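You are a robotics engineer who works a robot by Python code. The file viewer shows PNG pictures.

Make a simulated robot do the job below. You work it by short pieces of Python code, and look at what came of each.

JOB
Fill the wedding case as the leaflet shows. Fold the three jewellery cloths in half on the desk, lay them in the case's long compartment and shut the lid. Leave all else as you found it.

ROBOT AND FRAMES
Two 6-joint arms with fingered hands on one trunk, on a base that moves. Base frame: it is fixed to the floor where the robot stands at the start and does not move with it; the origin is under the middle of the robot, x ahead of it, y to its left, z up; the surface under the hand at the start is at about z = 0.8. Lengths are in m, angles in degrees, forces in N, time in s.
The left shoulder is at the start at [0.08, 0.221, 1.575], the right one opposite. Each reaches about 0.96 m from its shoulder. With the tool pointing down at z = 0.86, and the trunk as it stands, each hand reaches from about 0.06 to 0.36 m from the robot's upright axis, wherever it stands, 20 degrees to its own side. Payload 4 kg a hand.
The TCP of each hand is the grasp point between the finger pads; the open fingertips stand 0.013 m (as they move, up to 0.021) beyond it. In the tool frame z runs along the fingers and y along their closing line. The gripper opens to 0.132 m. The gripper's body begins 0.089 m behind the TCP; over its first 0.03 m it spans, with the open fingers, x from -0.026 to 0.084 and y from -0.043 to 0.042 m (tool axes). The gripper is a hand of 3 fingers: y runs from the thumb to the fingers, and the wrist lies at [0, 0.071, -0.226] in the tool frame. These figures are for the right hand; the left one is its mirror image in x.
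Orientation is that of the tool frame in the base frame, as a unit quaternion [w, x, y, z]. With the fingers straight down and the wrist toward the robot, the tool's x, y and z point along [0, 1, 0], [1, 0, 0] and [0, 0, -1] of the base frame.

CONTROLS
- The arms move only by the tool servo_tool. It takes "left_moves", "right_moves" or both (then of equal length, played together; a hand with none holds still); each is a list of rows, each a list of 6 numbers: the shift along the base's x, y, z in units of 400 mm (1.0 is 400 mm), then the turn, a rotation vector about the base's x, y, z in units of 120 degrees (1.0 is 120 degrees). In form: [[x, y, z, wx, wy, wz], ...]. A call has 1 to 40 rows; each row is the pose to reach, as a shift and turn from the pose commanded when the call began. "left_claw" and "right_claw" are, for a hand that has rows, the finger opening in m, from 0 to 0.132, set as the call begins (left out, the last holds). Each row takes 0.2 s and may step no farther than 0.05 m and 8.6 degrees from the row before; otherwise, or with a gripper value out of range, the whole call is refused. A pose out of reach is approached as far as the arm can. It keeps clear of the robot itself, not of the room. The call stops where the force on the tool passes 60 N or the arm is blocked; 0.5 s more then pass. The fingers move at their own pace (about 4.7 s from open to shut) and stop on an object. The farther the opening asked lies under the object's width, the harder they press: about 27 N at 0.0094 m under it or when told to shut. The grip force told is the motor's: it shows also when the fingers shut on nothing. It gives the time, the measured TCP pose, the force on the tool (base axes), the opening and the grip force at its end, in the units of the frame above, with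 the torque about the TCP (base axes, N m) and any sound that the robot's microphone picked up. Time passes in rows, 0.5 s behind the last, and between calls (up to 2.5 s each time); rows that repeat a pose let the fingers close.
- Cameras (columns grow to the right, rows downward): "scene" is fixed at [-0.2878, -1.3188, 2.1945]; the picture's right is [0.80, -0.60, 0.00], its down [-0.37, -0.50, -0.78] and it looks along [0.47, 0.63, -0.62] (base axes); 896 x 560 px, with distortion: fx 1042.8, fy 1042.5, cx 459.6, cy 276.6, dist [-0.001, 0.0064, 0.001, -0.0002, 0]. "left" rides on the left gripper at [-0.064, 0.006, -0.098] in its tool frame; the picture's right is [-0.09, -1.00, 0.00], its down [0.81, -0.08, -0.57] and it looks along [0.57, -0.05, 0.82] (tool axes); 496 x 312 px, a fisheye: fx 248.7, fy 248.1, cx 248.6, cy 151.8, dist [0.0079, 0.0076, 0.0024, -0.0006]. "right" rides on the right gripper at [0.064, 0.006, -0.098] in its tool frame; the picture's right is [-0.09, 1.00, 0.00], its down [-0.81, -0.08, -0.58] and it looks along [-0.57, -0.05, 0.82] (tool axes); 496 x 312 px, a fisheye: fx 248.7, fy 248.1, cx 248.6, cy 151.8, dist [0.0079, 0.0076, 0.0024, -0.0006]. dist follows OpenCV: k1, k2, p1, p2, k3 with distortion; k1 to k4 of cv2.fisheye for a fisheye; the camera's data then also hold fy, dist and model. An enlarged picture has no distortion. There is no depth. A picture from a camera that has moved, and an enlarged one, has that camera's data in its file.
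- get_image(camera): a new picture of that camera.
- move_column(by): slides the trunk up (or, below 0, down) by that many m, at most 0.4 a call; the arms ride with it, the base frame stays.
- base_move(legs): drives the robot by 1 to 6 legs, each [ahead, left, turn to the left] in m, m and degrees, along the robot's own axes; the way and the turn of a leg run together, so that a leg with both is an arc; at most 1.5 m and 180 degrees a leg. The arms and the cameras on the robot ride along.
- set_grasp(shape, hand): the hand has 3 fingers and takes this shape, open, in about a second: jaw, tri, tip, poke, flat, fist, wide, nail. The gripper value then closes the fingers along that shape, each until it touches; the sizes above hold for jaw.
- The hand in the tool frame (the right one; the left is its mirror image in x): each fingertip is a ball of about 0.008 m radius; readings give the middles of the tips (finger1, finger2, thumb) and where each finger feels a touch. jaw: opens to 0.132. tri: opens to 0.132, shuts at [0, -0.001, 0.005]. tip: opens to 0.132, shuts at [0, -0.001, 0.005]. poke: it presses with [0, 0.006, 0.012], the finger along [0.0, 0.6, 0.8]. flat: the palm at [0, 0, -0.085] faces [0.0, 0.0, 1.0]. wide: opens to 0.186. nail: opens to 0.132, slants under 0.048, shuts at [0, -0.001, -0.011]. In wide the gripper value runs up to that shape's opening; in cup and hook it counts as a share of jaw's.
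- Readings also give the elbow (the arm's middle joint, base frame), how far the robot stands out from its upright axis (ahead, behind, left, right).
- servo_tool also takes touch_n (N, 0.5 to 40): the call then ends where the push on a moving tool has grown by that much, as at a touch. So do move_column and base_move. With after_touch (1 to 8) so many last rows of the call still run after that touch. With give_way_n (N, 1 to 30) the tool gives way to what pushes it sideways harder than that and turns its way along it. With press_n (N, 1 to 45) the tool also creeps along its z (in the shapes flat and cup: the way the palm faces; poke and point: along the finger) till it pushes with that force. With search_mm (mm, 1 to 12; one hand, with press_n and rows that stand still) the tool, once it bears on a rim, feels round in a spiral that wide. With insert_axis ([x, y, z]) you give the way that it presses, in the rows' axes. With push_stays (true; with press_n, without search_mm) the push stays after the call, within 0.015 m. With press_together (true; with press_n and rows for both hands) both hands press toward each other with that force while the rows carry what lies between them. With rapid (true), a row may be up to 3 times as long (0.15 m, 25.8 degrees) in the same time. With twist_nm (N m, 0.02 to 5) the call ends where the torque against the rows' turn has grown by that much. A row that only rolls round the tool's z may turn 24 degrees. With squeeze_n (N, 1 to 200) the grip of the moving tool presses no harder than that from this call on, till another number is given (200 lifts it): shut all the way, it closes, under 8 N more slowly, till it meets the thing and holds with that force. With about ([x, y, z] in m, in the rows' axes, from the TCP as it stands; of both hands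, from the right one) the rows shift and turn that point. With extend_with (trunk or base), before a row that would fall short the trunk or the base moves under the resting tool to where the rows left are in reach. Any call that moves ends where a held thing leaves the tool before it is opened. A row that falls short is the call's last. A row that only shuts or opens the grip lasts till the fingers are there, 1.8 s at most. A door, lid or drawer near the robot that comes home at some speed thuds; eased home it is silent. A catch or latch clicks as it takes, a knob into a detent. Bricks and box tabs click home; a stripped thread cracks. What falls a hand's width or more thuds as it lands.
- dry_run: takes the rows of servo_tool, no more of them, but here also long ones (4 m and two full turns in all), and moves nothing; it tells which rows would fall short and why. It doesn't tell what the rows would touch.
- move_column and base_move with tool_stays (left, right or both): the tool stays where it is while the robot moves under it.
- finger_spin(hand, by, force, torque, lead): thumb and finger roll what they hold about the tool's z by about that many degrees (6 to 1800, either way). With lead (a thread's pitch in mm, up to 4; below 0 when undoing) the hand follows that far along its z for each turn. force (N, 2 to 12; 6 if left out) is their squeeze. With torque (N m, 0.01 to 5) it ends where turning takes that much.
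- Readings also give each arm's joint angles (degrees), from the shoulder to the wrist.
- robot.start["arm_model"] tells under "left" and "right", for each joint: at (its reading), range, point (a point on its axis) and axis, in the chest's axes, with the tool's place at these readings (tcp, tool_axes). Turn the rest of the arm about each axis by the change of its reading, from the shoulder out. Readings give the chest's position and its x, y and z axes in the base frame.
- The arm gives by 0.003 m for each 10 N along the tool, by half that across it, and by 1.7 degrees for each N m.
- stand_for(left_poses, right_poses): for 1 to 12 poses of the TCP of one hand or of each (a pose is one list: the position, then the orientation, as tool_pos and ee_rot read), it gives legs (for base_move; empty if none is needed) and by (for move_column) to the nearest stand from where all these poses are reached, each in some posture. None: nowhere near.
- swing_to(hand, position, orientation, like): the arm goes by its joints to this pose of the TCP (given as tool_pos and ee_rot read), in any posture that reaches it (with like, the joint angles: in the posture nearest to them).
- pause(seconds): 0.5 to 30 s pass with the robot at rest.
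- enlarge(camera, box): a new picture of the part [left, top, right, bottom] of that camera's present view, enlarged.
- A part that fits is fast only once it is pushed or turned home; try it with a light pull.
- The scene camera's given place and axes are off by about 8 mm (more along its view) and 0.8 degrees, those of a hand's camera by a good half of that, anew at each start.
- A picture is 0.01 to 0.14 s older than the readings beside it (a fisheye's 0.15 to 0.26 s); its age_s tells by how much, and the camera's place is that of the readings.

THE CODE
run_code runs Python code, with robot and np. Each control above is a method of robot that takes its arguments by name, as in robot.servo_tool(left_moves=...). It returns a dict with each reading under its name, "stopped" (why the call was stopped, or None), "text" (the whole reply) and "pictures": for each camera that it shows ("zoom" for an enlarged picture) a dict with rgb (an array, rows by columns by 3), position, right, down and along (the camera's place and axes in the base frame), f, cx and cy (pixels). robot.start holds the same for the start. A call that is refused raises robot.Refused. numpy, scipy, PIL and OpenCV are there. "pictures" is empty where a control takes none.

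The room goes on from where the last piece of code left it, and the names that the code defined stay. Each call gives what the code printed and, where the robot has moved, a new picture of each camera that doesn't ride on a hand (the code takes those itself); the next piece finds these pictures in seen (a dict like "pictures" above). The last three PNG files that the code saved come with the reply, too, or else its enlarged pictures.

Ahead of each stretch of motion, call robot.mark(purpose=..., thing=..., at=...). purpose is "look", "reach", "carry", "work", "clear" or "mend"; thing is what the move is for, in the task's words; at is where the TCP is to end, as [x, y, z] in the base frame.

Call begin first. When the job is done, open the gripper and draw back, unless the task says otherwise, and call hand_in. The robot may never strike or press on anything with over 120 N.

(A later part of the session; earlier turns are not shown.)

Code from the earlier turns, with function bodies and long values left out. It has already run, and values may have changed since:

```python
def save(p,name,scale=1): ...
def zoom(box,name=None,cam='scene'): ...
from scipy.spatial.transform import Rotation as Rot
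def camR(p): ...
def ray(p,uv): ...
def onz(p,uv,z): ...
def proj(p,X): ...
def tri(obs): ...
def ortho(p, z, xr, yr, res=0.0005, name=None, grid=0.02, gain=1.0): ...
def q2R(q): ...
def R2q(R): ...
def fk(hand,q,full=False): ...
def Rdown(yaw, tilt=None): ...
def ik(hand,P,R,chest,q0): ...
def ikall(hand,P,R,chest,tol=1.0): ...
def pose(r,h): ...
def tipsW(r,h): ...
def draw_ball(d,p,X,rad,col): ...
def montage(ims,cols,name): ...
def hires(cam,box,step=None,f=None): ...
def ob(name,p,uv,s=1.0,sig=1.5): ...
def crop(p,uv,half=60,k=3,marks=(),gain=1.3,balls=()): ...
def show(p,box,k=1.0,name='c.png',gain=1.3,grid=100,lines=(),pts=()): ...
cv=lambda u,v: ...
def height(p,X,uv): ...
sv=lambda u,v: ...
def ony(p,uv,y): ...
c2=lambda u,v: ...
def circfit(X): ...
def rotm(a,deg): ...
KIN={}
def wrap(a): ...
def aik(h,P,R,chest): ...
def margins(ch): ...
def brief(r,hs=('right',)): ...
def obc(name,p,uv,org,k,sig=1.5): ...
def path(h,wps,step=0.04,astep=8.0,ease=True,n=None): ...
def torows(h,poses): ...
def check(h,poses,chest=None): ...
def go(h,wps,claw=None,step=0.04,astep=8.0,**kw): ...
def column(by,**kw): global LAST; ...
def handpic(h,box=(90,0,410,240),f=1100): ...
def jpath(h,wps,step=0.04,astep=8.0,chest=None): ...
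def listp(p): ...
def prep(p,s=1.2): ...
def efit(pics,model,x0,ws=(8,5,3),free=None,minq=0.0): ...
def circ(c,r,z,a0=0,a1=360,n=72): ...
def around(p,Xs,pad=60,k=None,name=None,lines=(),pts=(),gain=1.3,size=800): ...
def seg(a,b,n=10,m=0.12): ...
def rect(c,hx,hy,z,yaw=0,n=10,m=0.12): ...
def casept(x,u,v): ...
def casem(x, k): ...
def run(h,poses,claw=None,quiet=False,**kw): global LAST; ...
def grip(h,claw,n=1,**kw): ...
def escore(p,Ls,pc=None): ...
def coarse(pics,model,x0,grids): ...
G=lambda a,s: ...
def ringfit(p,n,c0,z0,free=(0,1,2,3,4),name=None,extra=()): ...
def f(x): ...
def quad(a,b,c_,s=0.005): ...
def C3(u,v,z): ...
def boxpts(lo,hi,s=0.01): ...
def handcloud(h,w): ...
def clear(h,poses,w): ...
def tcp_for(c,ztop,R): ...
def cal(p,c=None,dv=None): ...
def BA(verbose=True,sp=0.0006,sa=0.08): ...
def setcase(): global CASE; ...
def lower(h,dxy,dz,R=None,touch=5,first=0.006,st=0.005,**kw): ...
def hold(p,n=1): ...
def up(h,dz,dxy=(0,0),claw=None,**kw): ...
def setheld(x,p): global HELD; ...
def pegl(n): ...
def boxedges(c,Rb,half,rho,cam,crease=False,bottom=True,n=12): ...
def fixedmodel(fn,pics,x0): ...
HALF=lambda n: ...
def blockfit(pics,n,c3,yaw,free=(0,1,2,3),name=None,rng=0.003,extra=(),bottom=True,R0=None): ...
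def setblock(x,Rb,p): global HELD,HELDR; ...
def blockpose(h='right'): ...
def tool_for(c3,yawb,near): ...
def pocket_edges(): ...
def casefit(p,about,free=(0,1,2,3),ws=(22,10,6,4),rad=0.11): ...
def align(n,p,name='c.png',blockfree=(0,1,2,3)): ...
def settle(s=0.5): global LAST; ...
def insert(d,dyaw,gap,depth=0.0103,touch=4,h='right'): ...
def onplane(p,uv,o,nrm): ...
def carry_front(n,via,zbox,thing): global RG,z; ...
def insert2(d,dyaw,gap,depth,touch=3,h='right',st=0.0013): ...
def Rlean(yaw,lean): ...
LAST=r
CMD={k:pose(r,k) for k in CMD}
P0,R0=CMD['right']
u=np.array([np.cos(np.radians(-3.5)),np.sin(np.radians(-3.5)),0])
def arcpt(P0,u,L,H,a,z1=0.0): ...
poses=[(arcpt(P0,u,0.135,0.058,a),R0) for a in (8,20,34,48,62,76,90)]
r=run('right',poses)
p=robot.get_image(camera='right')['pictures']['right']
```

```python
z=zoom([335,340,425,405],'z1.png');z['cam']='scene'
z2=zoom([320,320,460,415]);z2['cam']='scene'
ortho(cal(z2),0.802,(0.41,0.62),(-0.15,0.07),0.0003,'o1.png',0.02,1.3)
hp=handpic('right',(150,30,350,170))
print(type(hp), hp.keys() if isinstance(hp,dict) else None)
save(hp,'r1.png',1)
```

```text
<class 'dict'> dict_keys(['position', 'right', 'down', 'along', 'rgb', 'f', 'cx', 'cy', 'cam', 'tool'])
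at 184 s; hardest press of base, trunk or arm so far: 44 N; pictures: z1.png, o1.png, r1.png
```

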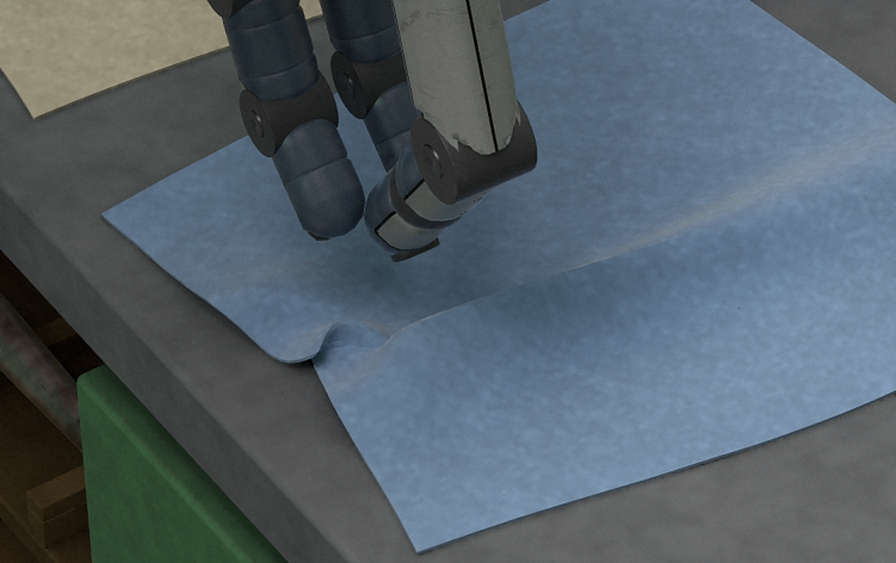

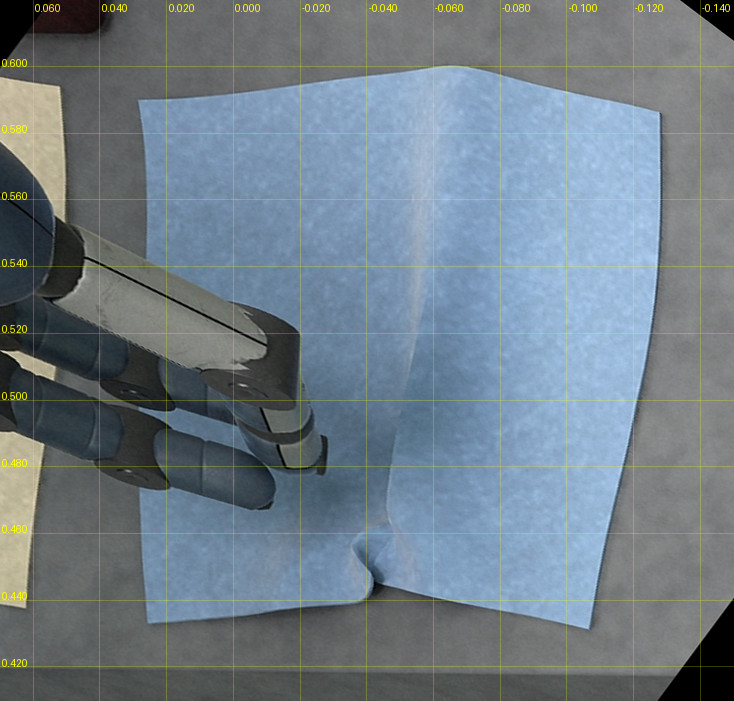

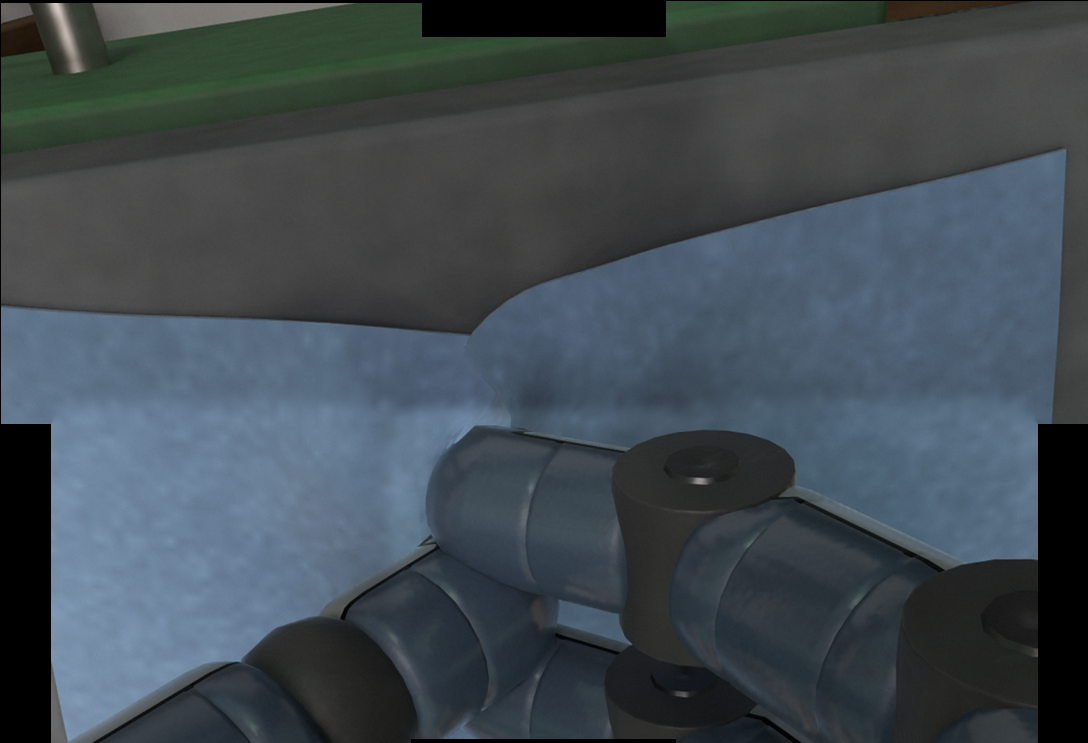

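```python
Rb=Rdown(86.5)
Pc=np.array([0.516,-0.051,0.826])
robot.mark(purpose='mend',thing='blue jewellery cloth',at=[0.516,-0.051,0.815])
poses=path('right',[(np.array([0.50,-0.048,0.845]),Rb),(Pc+[0,0,0.008],Rb)],n=12)
print(check('right',poses))
r=run('right',poses,0.075)
r=run('right',[(Pc+[0,0,0.002],Rb),(Pc+[0,0,-0.004],Rb),(Pc+[0,0,-0.010],Rb),(Pc+[0,0,-0.014],Rb)],touch_n=3.5)
z=zoom([320,320,460,415],'z1.png')
p=robot.get_image(camera='right')['pictures']['right']
save(p,'r1.png',2)
```

```text
rows 12 min margin 21.2 at 2 [ -5. -13.   0. 101. -39. -94. -83.] end [ -3.  -7.   0.  94. -40. -92. -83.] max dq 1.0
21.176675339767456
t 187.4 stopped None chest [0.1165, 0.2221, 1.4928] base [0.1138, 0.2208, -0.0]
right [ 0.5159 -0.0513  0.834 ] yaw 86.3 z [-0.002  0.002 -1.   ] F [-0.4, -0.4, 0.3] T [0.06, -0.05, 0.0] open 0.0745 grip 0.0
  tips [[0.0121, 0.045, 0.0062], [-0.0122, 0.0454, 0.0049], [-0.0004, -0.046, 0.0036]] q [-3.0, -7.9, 0.0, 94.9, -39.6, -92.1, -82.9]
right joints allow a turn about the tool's z of: [40.0, -80.0] | hardest press of base, trunk or arm so far: 44 N
t 189.2 stopped stopped in row 4 (right hand): the force on the tool changed by as much as was asked; the commanded pose now lies on the row's line, as far along as the tool got chest [0.1166, 0.2221, 1.4928] base [0.1138, 0.2208, -0.0]
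right [ 0.5168 -0.0509  0.8147] yaw 86.7 z [ 0.002 -0.002 -1.   ] F [0.1, -0.2, 0.2] T [0.04, 0.02, -0.01] open 0.0745 grip 0.1
  tips [[0.0121, 0.0447, 0.0054], [-0.0122, 0.0454, 0.0049], [-0.0004, -0.046, 0.0036]] q [-3.3, -7.5, 0.0, 91.1, -39.8, -89.3, -80.8]
right joints allow a turn about the tool's z of: [50.0, -80.0] | hardest press of base, trunk or arm so far: 44 N | stopped in row 4 (right hand): the force on the tool changed by as much as was asked; the commanded pose now lies on the row's line, as far along as the tool got
at 189 s; hardest press of base, trunk or arm so far: 44 N; pictures: scene, z1.png, r1.png
```

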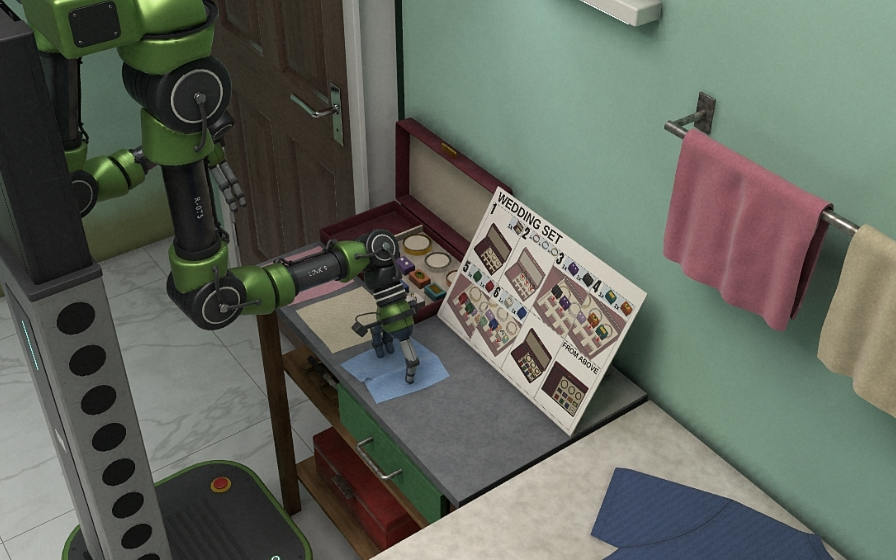

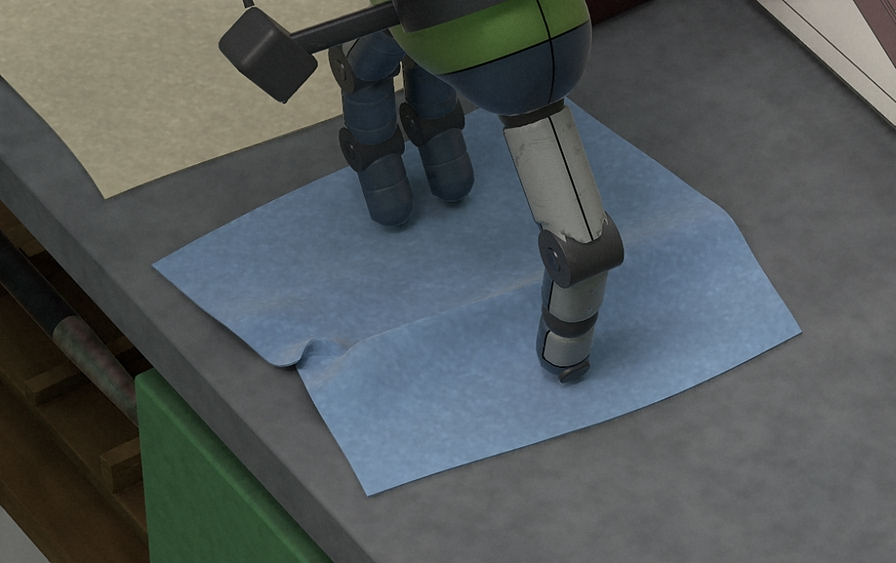

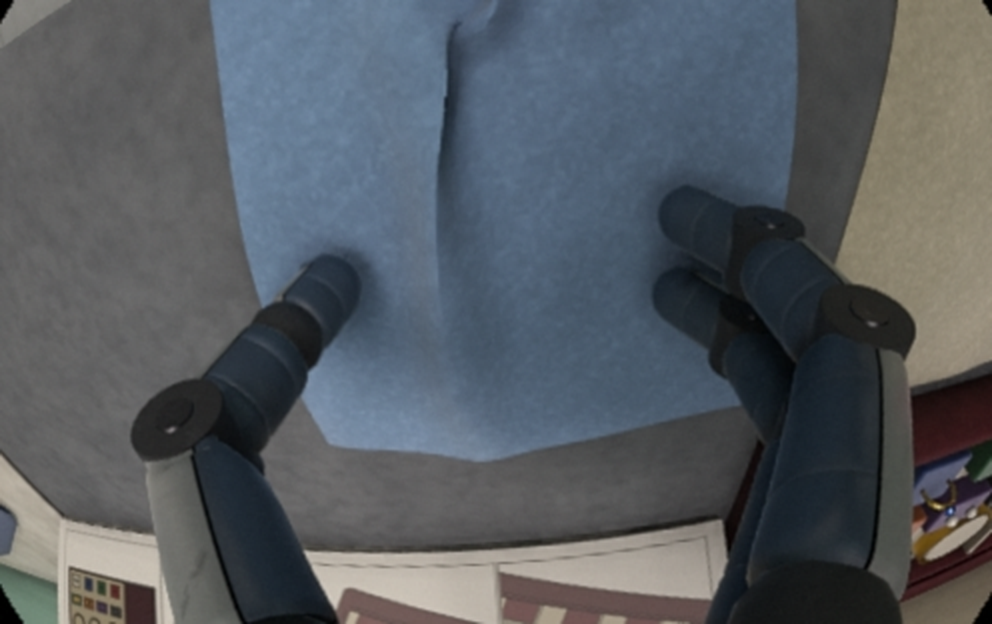

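```python
hp=handpic('right',(70,0,430,260))
ortho(cal(hp),0.802,(0.43,0.62),(-0.15,0.06),0.0003,'o1.png',0.02,1.5)
z2=zoom([320,320,460,415]);z2['cam']='scene'
ortho(cal(z2),0.802,(0.43,0.62),(-0.15,0.06),0.0003,'o2.png',0.02,1.3)
P,R=CMD['right']
for t in LAST['right_fingertips']: print(np.round(P+R@np.array(t),4))
```

```text
[ 0.5073 -0.0056  0.8092]
[ 0.5316 -0.0063  0.8097]
[ 0.5145 -0.0969  0.8112]
at 189 s; hardest press of base, trunk or arm so far: 44 N; pictures: o1.png, o2.png
```

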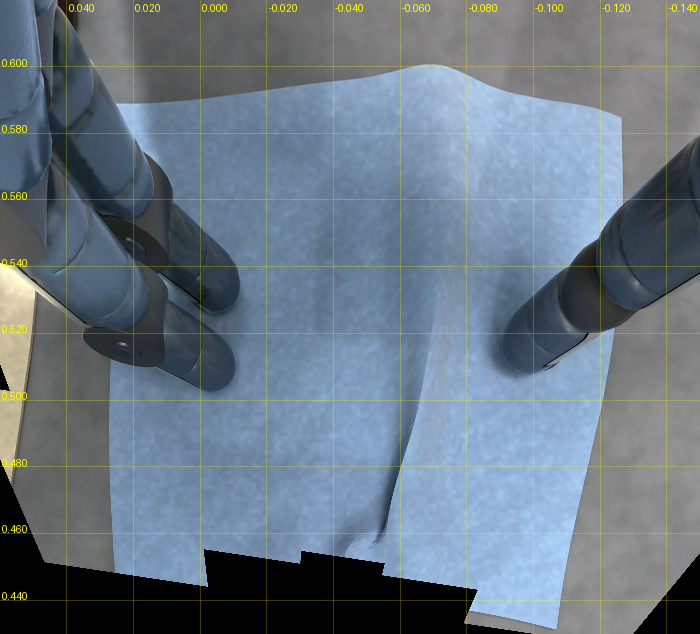

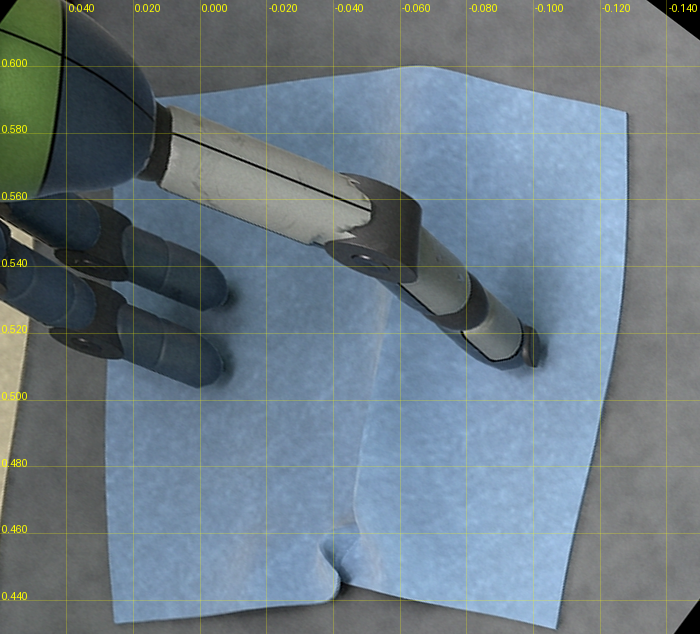

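```python
robot.mark(purpose='work',thing='blue jewellery cloth',at=[float(v) for v in CMD['right'][0]])
r=grip('right',0.0745,n=3,press_n=6,push_stays=True)
r=grip('right',0.014,n=12,press_n=6,push_stays=True,squeeze_n=7)
z=zoom([320,320,460,415],'z1.png')
p=robot.get_image(camera='right')['pictures']['right']
save(p,'r1.png',2)
```

```text
t 190.0 stopped None chest [0.1157, 0.2225, 1.4929] base [0.1138, 0.2208, -0.0]
right [ 0.5164 -0.0508  0.8138] yaw 86.7 z [ 0.004  0.004 -1.   ] F [0.4, -0.3, 6.0] T [0.15, -0.02, -0.01] open 0.0743 grip 0.0
  tips [[0.0121, 0.0447, 0.0054], [-0.0122, 0.0454, 0.0049], [-0.0003, -0.0467, 0.0037]] q [-3.0, -7.4, 0.0, 90.9, -39.5, -88.9, -80.8]
right joints allow a turn about the tool's z of: [50.0, -80.0] | hardest press of base, trunk or arm so far: 44 N
t 193.7 stopped None chest [0.1157, 0.2228, 1.4929] base [0.1138, 0.2208, -0.0]
right [ 0.5161 -0.0503  0.8127] yaw 86.7 z [ 0.002 -0.002 -1.   ] F [-0.9, 1.5, 6.6] T [0.03, 0.05, 0.0] open 0.0126 grip 1.0
  tips [[0.0117, 0.0108, 0.0035], [-0.0119, 0.0118, 0.0035], [-0.0001, -0.0115, 0.0026]] q [-3.3, -7.4, 0.0, 90.6, -39.7, -89.0, -80.6]
right joints allow a turn about the tool's z of: [50.0, -80.0] | hardest press of base, trunk or arm so far: 44 N
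at 194 s; hardest press of base, trunk or arm so far: 44 N; pictures: scene, z1.png, r1.png
```

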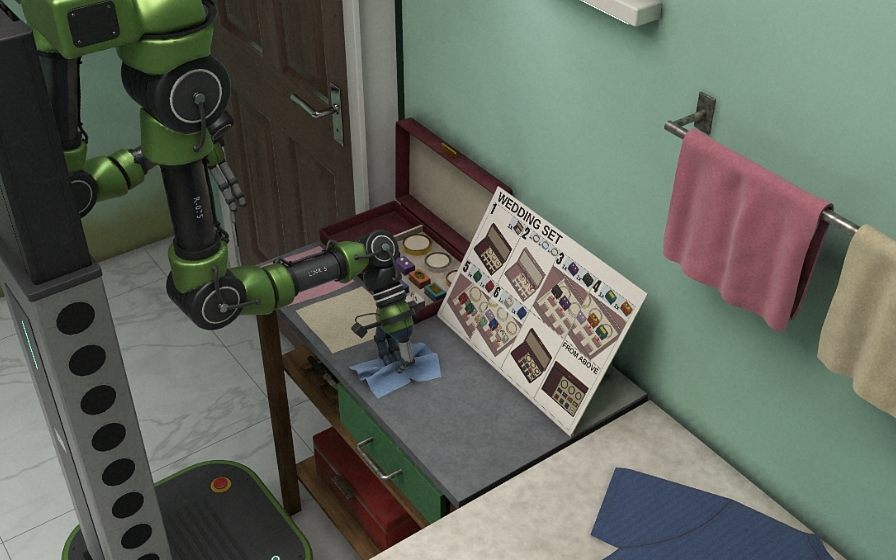

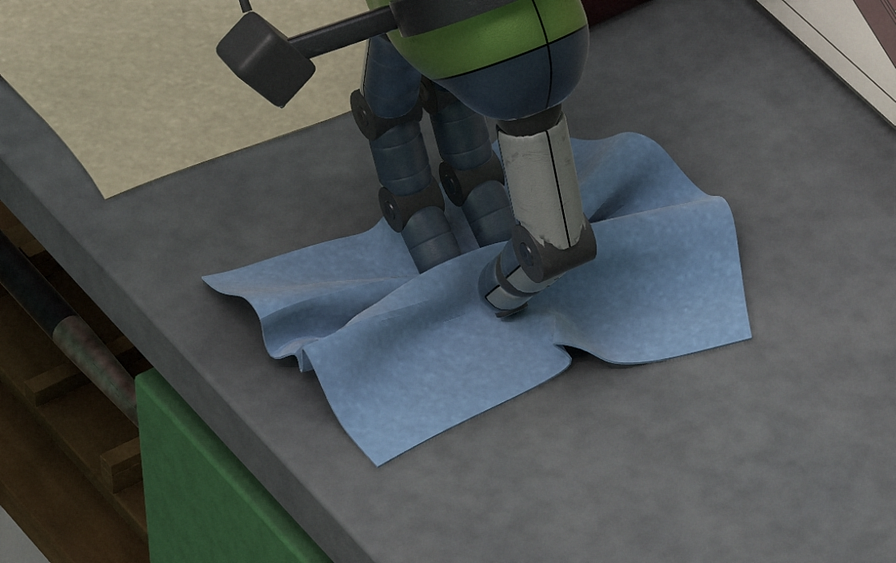

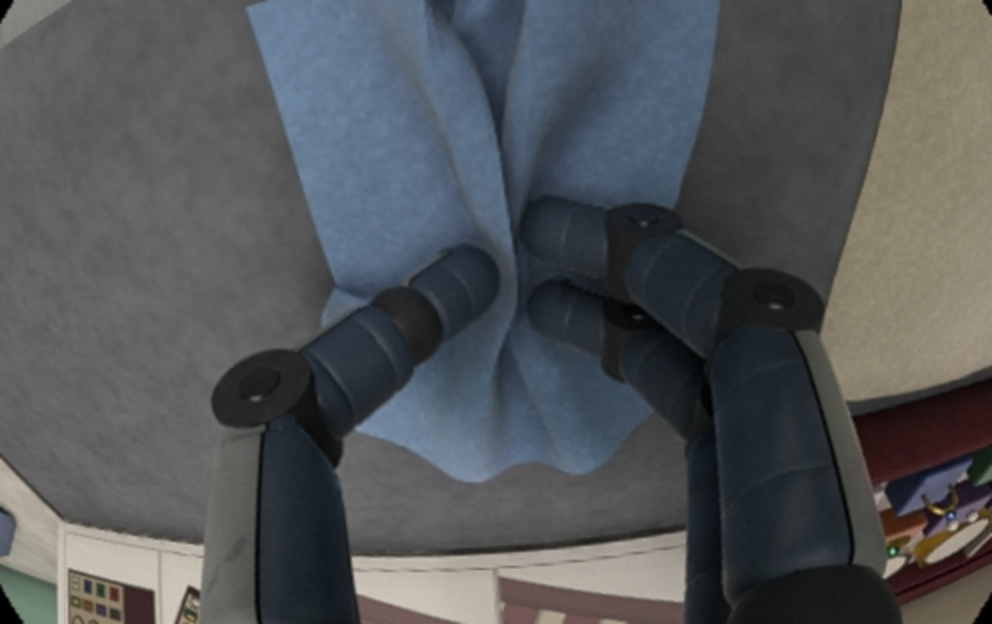

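```python
robot.mark(purpose='mend',thing='blue jewellery cloth',at=[float(v) for v in CMD['right'][0]])
r=grip('right',0.094,n=15,press_n=5,push_stays=True)
z=zoom([320,320,460,415],'z1.png');z['cam']='scene'
p=robot.get_image(camera='right')['pictures']['right']
save(p,'r1.png',2)
ortho(cal(z),0.802,(0.41,0.62),(-0.15,0.07),0.0003,'o1.png',0.02,1.3)
```

```text
t 197.5 stopped None chest [0.1164, 0.2227, 1.4928] base [0.1138, 0.2208, -0.0]
right [ 0.5165 -0.0501  0.8133] yaw 86.7 z [ 0.004  0.002 -1.   ] F [1.4, 1.8, 4.0] T [0.2, 0.01, -0.05] open 0.0897 grip 0.6
  tips [[0.0125, 0.0557, 0.0048], [-0.0115, 0.0532, 0.0045], [0.0, -0.053, 0.0046]] q [-3.2, -7.5, 0.0, 90.9, -39.6, -89.0, -80.6]
right joints allow a turn about the tool's z of: [50.0, -80.0] | hardest press of base, trunk or arm so far: 44 N
at 198 s; hardest press of base, trunk or arm so far: 44 N; pictures: scene, z1.png, r1.png, o1.png
```

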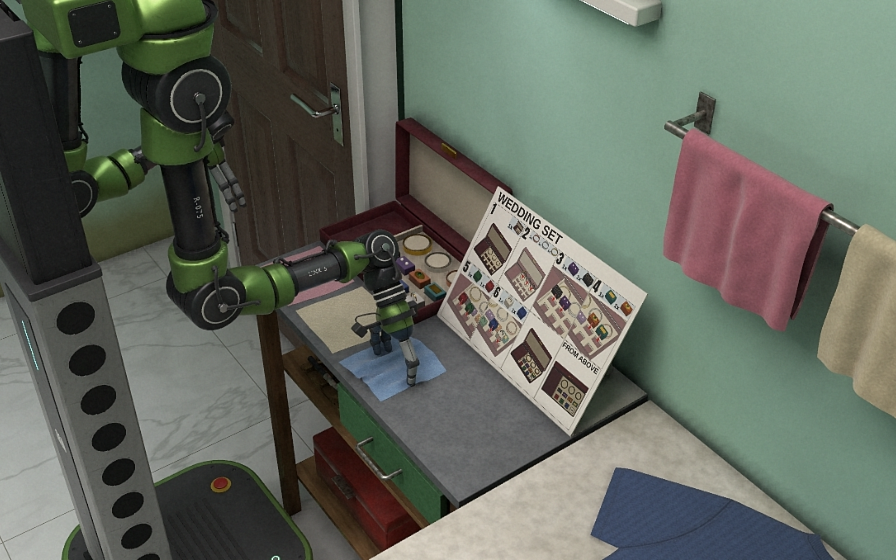

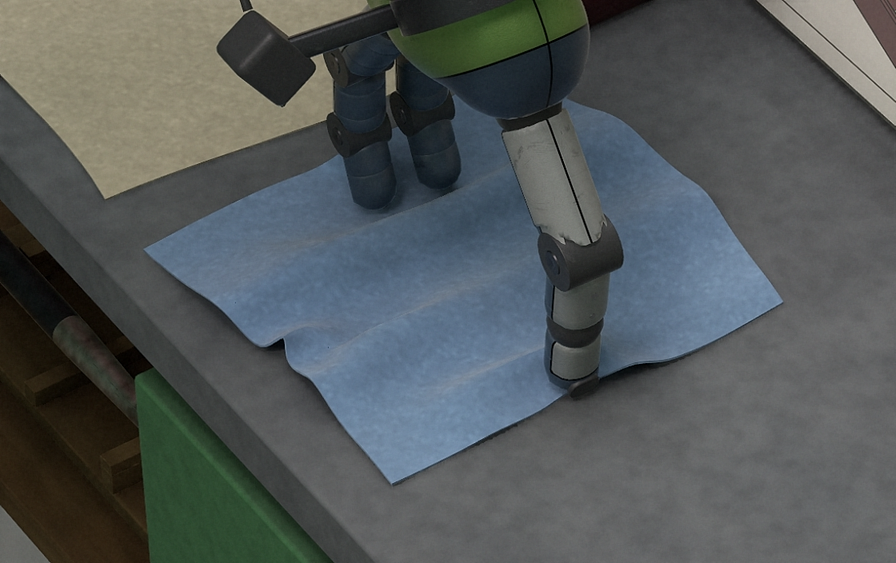

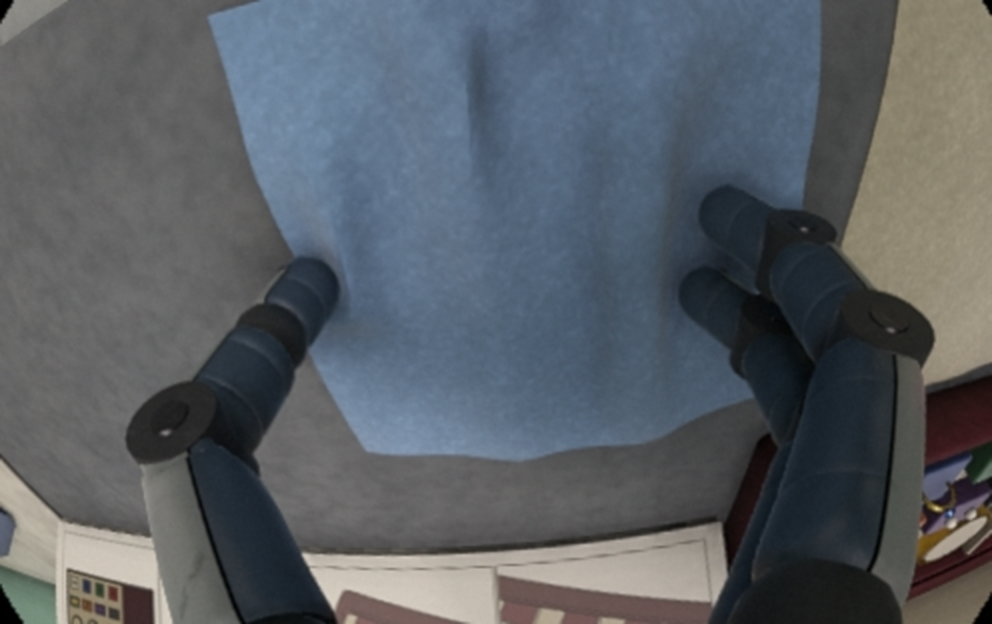

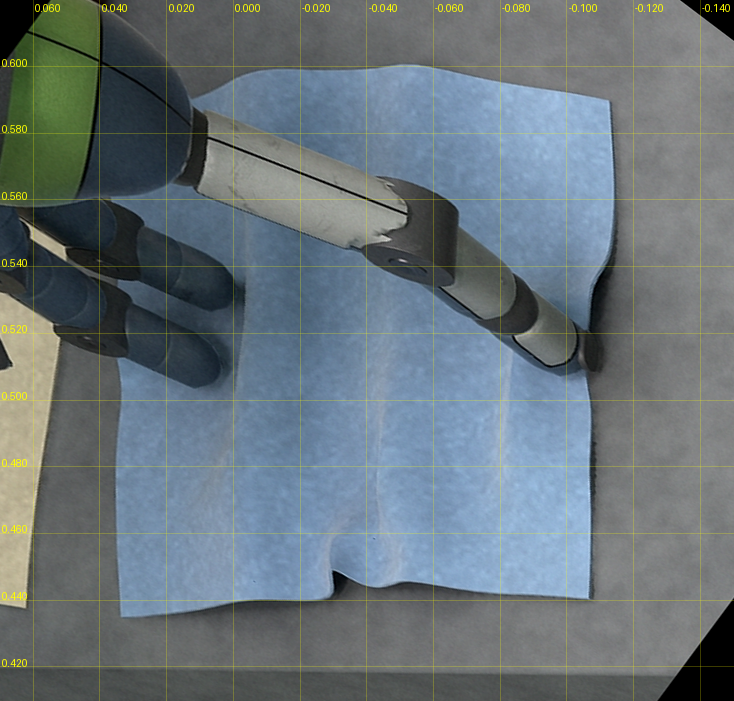

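```python
def Rt(h,yaw,out,lean=0):
    s=1 if h=='right' else -1
    return rotm([0,1,0],-lean)@rotm([1,0,0],s*out)@Rdown(yaw)
cl={'blue':(0.519,-0.038),'beige':(0.52,0.136),'pink':(0.522,0.316)}
for ch in ([0.116,0.222,1.493],[0.116,0.222,1.58],[0.116,0.14,1.58],[0.116,0.05,1.58],[0.16,0.14,1.58]):
  print('chest',ch)
  for n,(x,y) in cl.items():
    for yaw,out in ((0,17),(180,8)):
        s=''
        for h,sg in (('right',-1),('left',1)):
            for nm,(dx,z,le) in (('pin',(0,0.813,0)),('up',(0.04,0.89,10)),('end',(-0.03,0.82,30))):
                q,m=aik(h,[x+dx,y+sg*0.063,z],Rt(h,yaw,out,le),ch)
                s+=' %s %s %4.0f'%(h[0],nm,m)+('(%d)'%(int(np.argmin(np.minimum(q-KIN[h]['rg'][:,0],KIN[h]['rg'][:,1]-q)+np.array([0,0,999,-20,0,0,0])))+1))
        print('  ',n,yaw,s)
```

```text
chest [0.116, 0.222, 1.493]
   blue 0  r pin   -7(6) r up  -13(6) r end   15(6) l pin   14(4) l up   14(6) l end   37(6)
   blue 180  r pin   29(7) r up   28(4) r end   41(4) l pin   41(4) l up   51(4) l end   35(1)
   beige 0  r pin   -6(6) r up  -10(6) r end   22(6) l pin    5(6) l up   -0(6) l end   30(6)
   beige 180  r pin    4(7) r up    4(7) r end   34(4) l pin   45(4) l up   44(4) l end   48(4)
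   pink 0  r pin    6(6) r up    0(6) r end   30(6) l pin   -6(6) l up  -11(6) l end   21(6)
   pink 180  r pin   46(4) r up   45(4) r end   47(4) l pin    0(7) l up    1(7) l end   34(4)
chest [0.116, 0.222, 1.58]
   blue 0  r pin   13(6) r up    3(6) r end   30(6) l pin  -65(4) l up   13(4) l end   24(4)
   blue 180  r pin   40(7) r up   40(4) r end   49(4) l pin    5(4) l up   34(4) l end  -25(4)
   beige 0  r pin   12(6) r up    4(6) r end   36(6) l pin   15(4) l up   14(6) l end   44(6)
   beige 180  r pin    4(7) r up    5(7) r end   16(5) l pin   46(4) l up   56(4) l end   41(4)
   pink 0  r pin   13(4) r up   14(6) r end   44(6) l pin   12(6) l up    4(6) l end   36(6)
   pink 180  r pin   44(4) r up   57(4) r end   40(4) l pin   -1(7) l up   -0(7) l end    4(5)
chest [0.116, 0.14, 1.58]
   blue 0  r pin   11(6) r up    2(6) r end   32(6) l pin  -31(4) l up   21(6) l end   41(4)
   blue 180  r pin   19(7) r up   19(7) r end   43(2) l pin   32(4) l up   50(4) l end   26(4)
   beige 0  r pin   16(6) r up    8(6) r end   40(6) l pin   16(6) l up    8(6) l end   40(6)
   beige 180  r pin   36(7) r up   36(7) r end   48(2) l pin   38(7) l up   38(4) l end   49(4)
   pink 0  r pin  -32(4) r up   21(6) r end   40(4) l pin   11(6) l up    2(6) l end   32(6)
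   pink 180  r pin   31(4) r up   49(4) r end   26(4) l pin   19(7) l up   19(7) l end   43(2)
chest [0.116, 0.05, 1.58]
   blue 0  r pin   12(6) r up    4(6) r end   36(6) l pin   15(4) l up   14(6) l end   44(6)
   blue 180  r pin    3(7) r up    4(7) r end   14(5) l pin   46(4) l up   56(4) l end   41(4)
   beige 0  r pin   15(4) r up   14(6) r end   44(6) l pin   12(6) l up    4(6) l end   36(6)
   beige 180  r pin   45(4) r up   56(4) r end   41(4) l pin    3(7) l up    4(7) l end   13(5)
   pink 0  r pin  -70(4) r up    8(4) r end   21(4) l pin   15(4) l up    3(6) l end   30(6)
   pink 180  r pin   -4(4) r up   31(4) r end  -30(4) l pin   42(7) l up   41(4) l end   48(4)
chest [0.16, 0.14, 1.58]
   blue 0  r pin    8(6) r up    1(6) r end   33(6) l pin   11(4) l up   20(6) l end   46(4)
   blue 180  r pin   23(7) r up   24(7) r end   38(2) l pin   38(4) l up   52(4) l end   29(4)
   beige 0  r pin   14(6) r up    7(6) r end   42(6) l pin   14(6) l up    8(6) l end   42(6)
   beige 180  r pin   44(7) r up   44(4) r end   45(2) l pin   45(7) l up   46(4) l end   45(2)
   pink 0  r pin   10(4) r up   20(6) r end   46(4) l pin    8(6) l up    1(6) l end   33(6)
   pink 180  r pin   38(4) r up   53(4) r end   29(4) l pin   23(7) l up   24(7) l end   39(2)
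at 198 s; hardest press of base, trunk or arm so far: 44 N; pictures: none, as the robot has not moved
```

```python
for cz in (1.493,1.53):
  ch=[0.116,0.14,cz]
  for n,(x,y) in cl.items():
    s=''
    for h,sg in (('right',-1),('left',1)):
        for nm,(dx,z,le) in (('pin',(0,0.813,0)),('up',(0.05,0.90,0)),('end',(-0.04,0.82,30))):
            q,m=aik(h,[x+dx,y+sg*0.06,z],Rt(h,180,14,le),ch)
            s+=' %s %s %4.0f'%(h[0],nm,m)
    print(cz,n,s)
robot.mark(purpose='clear',thing='blue jewellery cloth',at=[0.516,-0.05,0.86])
r=up('right',0.045)
robot.mark(purpose='reach',thing='blue jewellery cloth',at=[0.515,-0.091,0.815])
r=robot.base_move(legs=[[0.0,-0.082,0.0]]);LAST=r
for h in CMD: CMD[h]=pose(r,h)
brief(r,('right','left'))
z=zoom([320,320,460,415],'z1.png');z['cam']='scene'
ortho(cal(z),0.802,(0.41,0.62),(-0.15,0.07),0.0003,'o1.png',0.02,1.3)
```

```text
1.493 blue  r pin   15 r up    5 r end   35 l pin   58 l up   45 l end   39
1.493 beige  r pin   22 r up   16 r end   38 l pin   24 l up   17 l end   38
1.493 pink  r pin   57 r up   44 r end   40 l pin   15 l up    4 l end   36
1.53 blue  r pin   20 r up    7 r end   38 l pin   49 l up   48 l end   39
1.53 beige  r pin   23 r up   16 r end   41 l pin   25 l up   18 l end   41
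1.53 pink  r pin   49 r up   47 r end   40 l pin   20 l up    7 l end   39
t 198.7 stopped None chest [0.1164, 0.2221, 1.4928] base [0.1138, 0.2208, -0.0]
right [ 0.5156 -0.0505  0.8558] yaw 86.8 z [ 0.002 -0.002 -1.   ] F [-0.1, -0.4, -0.7] T [0.05, 0.0, -0.01] open 0.0934 grip 0.0
  tips [[0.0128, 0.0538, 0.0048], [-0.0123, 0.0546, 0.0053], [-0.0002, -0.0561, 0.0046]] q [-3.4, -8.6, 0.0, 99.2, -40.0, -94.6, -85.2]
right joints allow a turn about the tool's z of: [30.0, -80.0] | hardest press of base, trunk or arm so far: 44 N
t 200.6 stopped None chest [0.1165, 0.1441, 1.4928] base [0.1166, 0.1395, 0.1]
right [ 0.5167 -0.1291  0.8565] yaw 86.9 z [ 0.002 -0.004 -1.   ] F [0.2, -0.5, -0.3] T [0.07, 0.03, -0.01] open 0.0934 grip 0.1
  tips [[0.0128, 0.0538, 0.0048], [-0.0123, 0.0546, 0.0053], [-0.0002, -0.0561, 0.0046]] q [-3.3, -8.6, 0.0, 99.2, -40.0, -94.6, -85.3]
left [0.4611 0.4883 0.9104] yaw -85.1 z [ 0.137  0.01  -0.99 ] F [0.2, -0.7, 0.1] T [0.09, 0.02, 0.03] open 0.1318 grip 0.0
  tips [[-0.0124, 0.0735, 0.005], [0.0117, 0.0741, 0.0052], [0.0003, -0.0744, 0.0042]] q [11.8, -20.8, 0.0, 118.1, -38.8, -85.1, -95.0]
hardest press of base, trunk or arm so far: 44 N
at 201 s; hardest press of base, trunk or arm so far: 44 N; pictures: scene, z1.png, o1.png
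```

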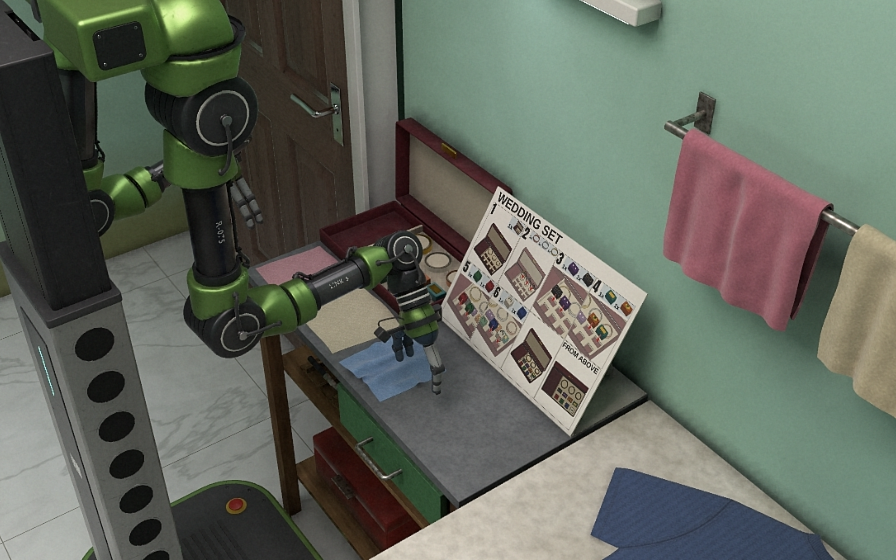

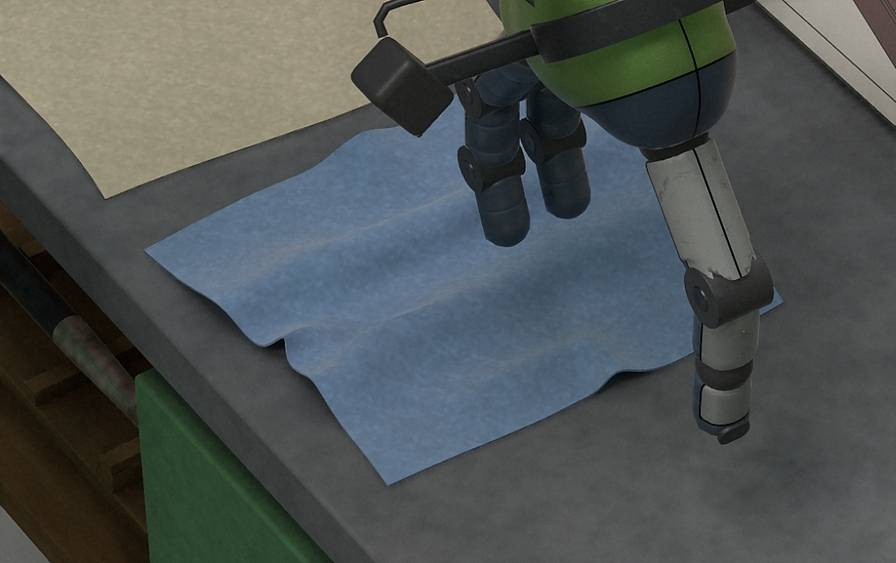

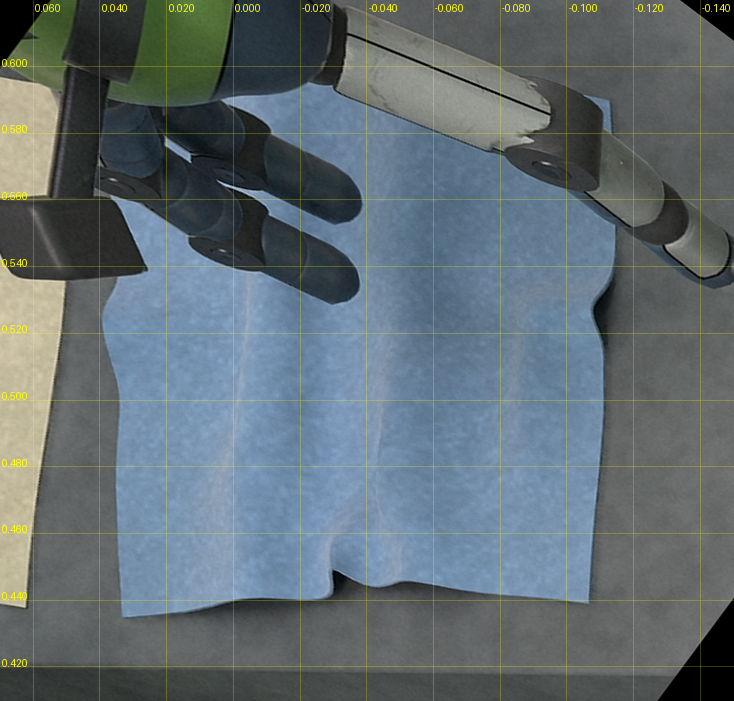

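```python
def run2(pr,pl,cr=None,cl_=None,quiet=False,**kw):
    global LAST
    a={'right_moves':torows('right',pr),'left_moves':torows('left',pl)}
    if cr is not None: a['right_claw']=float(cr)
    if cl_ is not None: a['left_claw']=float(cl_)
    r=robot.servo_tool(**a,**kw);LAST=r
    for k in CMD: CMD[k]=pose(r,k)
    if not quiet: brief(r,('right','left'))
    return r
def dry2(pr,pl):
    r=robot.dry_run(right_moves=torows('right',pr),left_moves=torows('left',pl));print(r['text'][:900]);return r
def steps(h,poses):
    W=[CMD[h]]+list(poses)
    return (round(max(np.linalg.norm(W[i+1][0]-W[i][0]) for i in range(len(poses))),4),round(max(np.degrees(Rot.from_matrix(W[i+1][1]@W[i][1].T).magnitude()) for i in range(len(poses))),2))
OUT=13
RR=Rt('right',179,OUT,-3.2);RL=Rt('left',179,OUT,-3.0)
PR=np.array([0.515,-0.098,0.830]);PL=np.array([0.513,0.021,0.830])
N=17
pr=path('right',[(np.array([0.515,-0.115,0.85]),Rt('right',135,8,0)),(PR,RR)],n=N)
pl=path('left',[(np.array([0.49,0.27,0.90]),Rt('left',-135,8,0)),(np.array([0.51,0.08,0.86]),Rt('left',-172,OUT,-2)),(PL,RL)],n=N)
print(steps('right',pr),steps('left',pl));check('right',pr);check('left',pl);clear('right',pr,0.09);clear('left',pl,0.1)
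d=dry2(pr,pl)
```

```text
(np.float64(0.0041), np.float64(5.84)) (np.float64(0.0334), np.float64(6.49))
rows 17 min margin -4.8 at 13 [  12.  -17.    0.  103.    9.  -51. -177.] end [ 15. -16.   0. 100.  23. -53. 163.] max dq 351.0
rows 17 min margin 28.3 at 2 [ -1. -22.   0. 119. -36. -84. -99.] end [ -48.    2.    0.   83.  -24.  -53. -119.] max dq 5.0
clearance mm {}
clearance mm {}
right hand would fall short: row 15, 16, 17 (row 15: joint 6 at its end (1 is at the shoulder); short by 0.005 m and 8.0 degrees; another posture of the arm reaches the last pose; with extend_with the robot looks for a place from which the rows are in reach)
left fingertips at the last pose, as now bent (base frame): [[0.439, 0.031, 0.827], [0.439, 0.008, 0.832], [0.588, 0.017, 0.824]]
right fingertips at the last pose, as now bent (base frame): [[0.46, -0.109, 0.825], [0.46, -0.086, 0.831], [0.57, -0.099, 0.822]]
at 201 s; hardest press of base, trunk or arm so far: 44 N; pictures: scene
```

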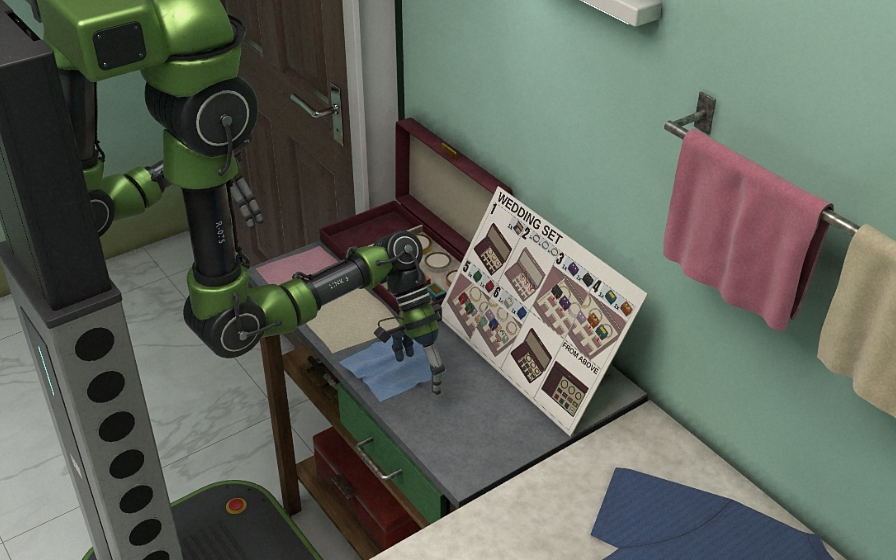

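```python
p=robot.get_image(camera='scene')['pictures']['scene'];p['cam']='scene'
z=zoom([0,120,330,560],'z1.png');z['cam']='scene'
ortho(cal(p),0.0,(-0.5,1.0),(-0.6,1.3),0.002,'o1.png',0.1,1.5)
print(LAST['stands out'])
```

```text
[0.45, 0.29, 0.43, 0.35]
at 201 s; hardest press of base, trunk or arm so far: 44 N; pictures: z1.png, o1.png
```

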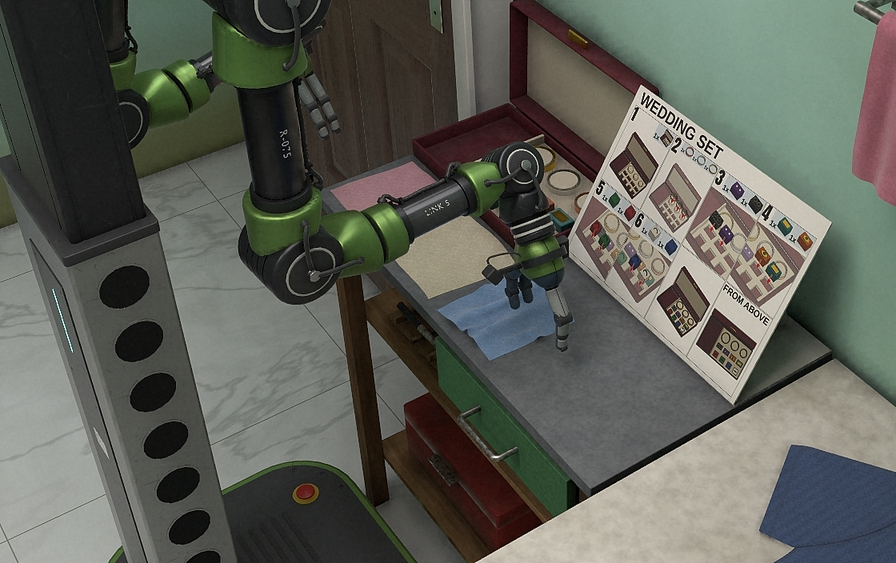

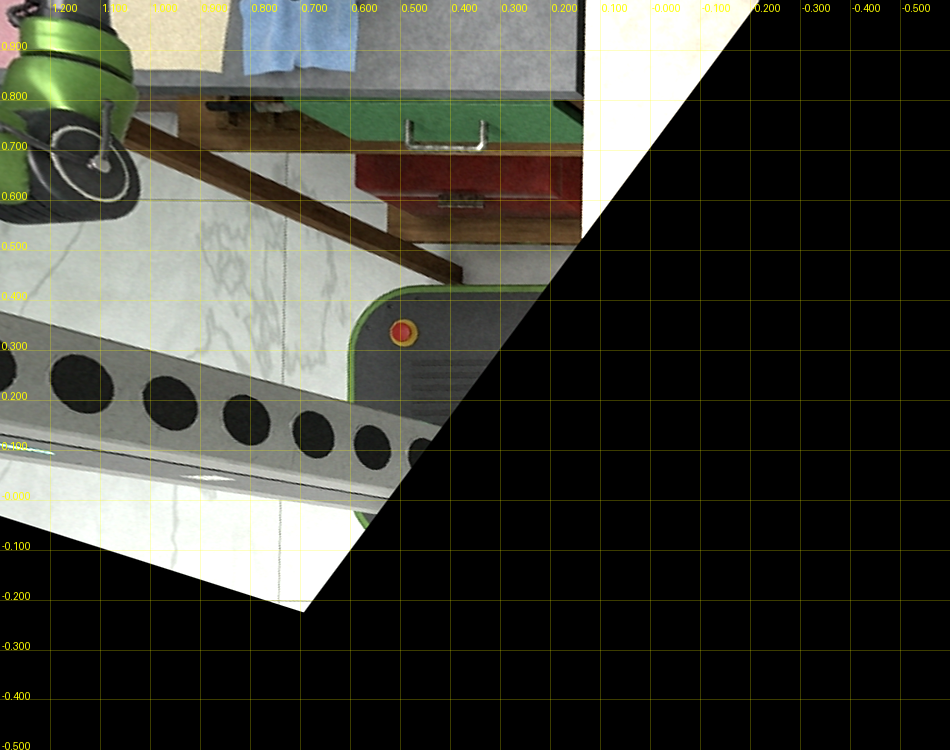

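```python
_aik0=aik
def aik(h,P,R,chest):
    q,m=_aik0(h,P,R,chest)
    if q[6]>90:
        q=q.copy();q[6]-=360;m=min(m,q[6]+172)
    return q,m
for n,(x,y) in cl.items():
  for dy in (-0.05,-0.03,0,0.03,0.05):
    ch=[0.116,y+dy,1.493];s=''
    for h,sg in (('right',-1),('left',1)):
        for nm,(dx,z,le) in (('pin',(0,0.813,-6)),('up',(0.05,0.90,0)),('end',(-0.04,0.82,30))):
            q,m=aik(h,[x+dx,y+sg*0.06,z],Rt(h,179,13,le),ch)
            s+=' %s %s %4.0f'%(h[0],nm,m)
    print(n,dy,s)
  break
# transfer poses
for by in (0.0,0.137,0.22,0.29):
    ch=[0.116,by,1.493];s=''
    for h,yaws in (('right',(90,180,0)),('left',(-90,-180,0))):
        for nm,P,yaw in (('blue',(0.51,-0.04,0.815),yaws[0]),('beige',(0.51,0.136,0.815),yaws[0]),('pink',(0.51,0.316,0.815),yaws[0]),('hi180',(0.77,0.343,0.96),yaws[1]),('lo180',(0.67,0.343,0.83),yaws[1]),('hi0',(0.77,0.343,0.96),0),('lo0',(0.67,0.343,0.83),0)):
            s+=' %s %4.0f'%(nm,aik(h,P,Rlean(yaw,20 if nm[:2] in('hi','lo') else 0),ch)[1])
        s+=' |'
    print(by,s)
```

```text
blue -0.05  r pin   33 r up   28 r end   44 l pin    6 l up    5 l end   34
blue -0.03  r pin   29 r up   25 r end   41 l pin   11 l up   10 l end   36
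blue 0  r pin   22 r up   19 r end   38 l pin   18 l up   16 l end   38
blue 0.03  r pin   15 r up   13 r end   36 l pin   25 l up   22 l end   41
blue 0.05  r pin   10 r up    9 r end   35 l pin   30 l up   25 l end   43
0.0  blue    8 beige   12 pink -122 hi180  -91 lo180 -110 hi0 -154 lo0 -148 | blue    7 beige   14 pink   33 hi180  -32 lo180  -56 hi0   -0 lo0   13 |
0.137  blue   17 beige    7 pink  -26 hi180   17 lo180  -21 hi0  -70 lo0  -64 | blue  -24 beige    7 pink   18 hi180   -5 lo180   -1 hi0   -2 lo0   11 |
0.22  blue   26 beige   10 pink    8 hi180   40 lo180   31 hi0  -27 lo0  -20 | blue  -80 beige    8 pink   11 hi180   11 lo180   33 hi0   -1 lo0   12 |
0.29  blue   34 beige   15 pink    6 hi180   39 lo180   44 hi0   11 lo0   22 | blue -131 beige   10 pink    8 hi180   23 lo180   50 hi0    2 lo0   15 |
at 201 s; hardest press of base, trunk or arm so far: 44 N; pictures: none, as the robot has not moved
```

```python
def basemove(legs,**kw):
    global LAST
    r=robot.base_move(legs=legs,**kw);LAST=r
    for h in CMD: CMD[h]=pose(r,h)
    brief(r,('right','left'));return r
robot.mark(purpose='reach',thing='blue jewellery cloth',at=[0.515,-0.098,0.815])
r=basemove([[-0.002,-0.148,0.0]],tool_stays='right')
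N=15
pr=path('right',[(np.array([0.515,-0.115,0.85]),Rt('right',135,8,0)),(PR,RR)],n=N)
pl=path('left',[(np.array([0.49,0.19,0.89]),Rt('left',-135,8,0)),(np.array([0.51,0.06,0.853]),Rt('left',-172,OUT,-2)),(PL,RL)],n=N)
print(steps('right',pr),steps('left',pl));check('right',pr);check('left',pl);clear('right',pr,0.09);clear('left',pl,0.1)
d=dry2(pr,pl)
```

```text
t 204.3 stopped None chest [0.1153, -0.0038, 1.4928] base [0.1142, -0.0052, -0.1]
right [ 0.5166 -0.1301  0.8563] yaw 86.7 z [ 0.002 -0.004 -1.   ] F [0.0, -0.5, 0.1] T [0.09, -0.01, -0.01] open 0.0934 grip 0.0
  tips [[0.0128, 0.0538, 0.0048], [-0.0123, 0.0546, 0.0053], [-0.0002, -0.0561, 0.0046]] q [-27.0, -2.3, 0.0, 92.8, -36.2, -109.4, -66.2]
left [0.4609 0.3398 0.9106] yaw -85.2 z [ 0.137  0.01  -0.99 ] F [0.1, -0.4, -0.4] T [0.05, -0.01, 0.03] open 0.1318 grip 0.1
  tips [[-0.0124, 0.0735, 0.005], [0.0117, 0.0741, 0.0052], [0.0003, -0.0744, 0.0042]] q [11.8, -20.8, 0.0, 118.1, -38.8, -85.1, -95.0]
hardest press of base, trunk or arm so far: 44 N
(np.float64(0.0046), np.float64(6.7)) (np.float64(0.0289), np.float64(6.98))
rows 15 min margin 8.3 at 0 [ -27.   -3.    0.   93.  -37. -107.  -69.] end [ -16.  -15.    0.  100.   -1.  -47. -157.] max dq 10.0
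rows 15 min margin 28.8 at 14 [ -28.  -12.    0.   97.  -10.  -47. -143.] end [ -28.  -12.    0.   97.  -10.  -47. -143.] max dq 4.0
clearance mm {}
clearance mm {}
every row is in reach
left fingertips at the last pose, as now bent (base frame): [[0.439, 0.032, 0.827], [0.439, 0.008, 0.832], [0.588, 0.018, 0.823]]
right fingertips at the last pose, as now bent (base frame): [[0.46, -0.109, 0.826], [0.46, -0.085, 0.831], [0.57, -0.099, 0.823]]
at 204 s; hardest press of base, trunk or arm so far: 44 N; pictures: scene
```

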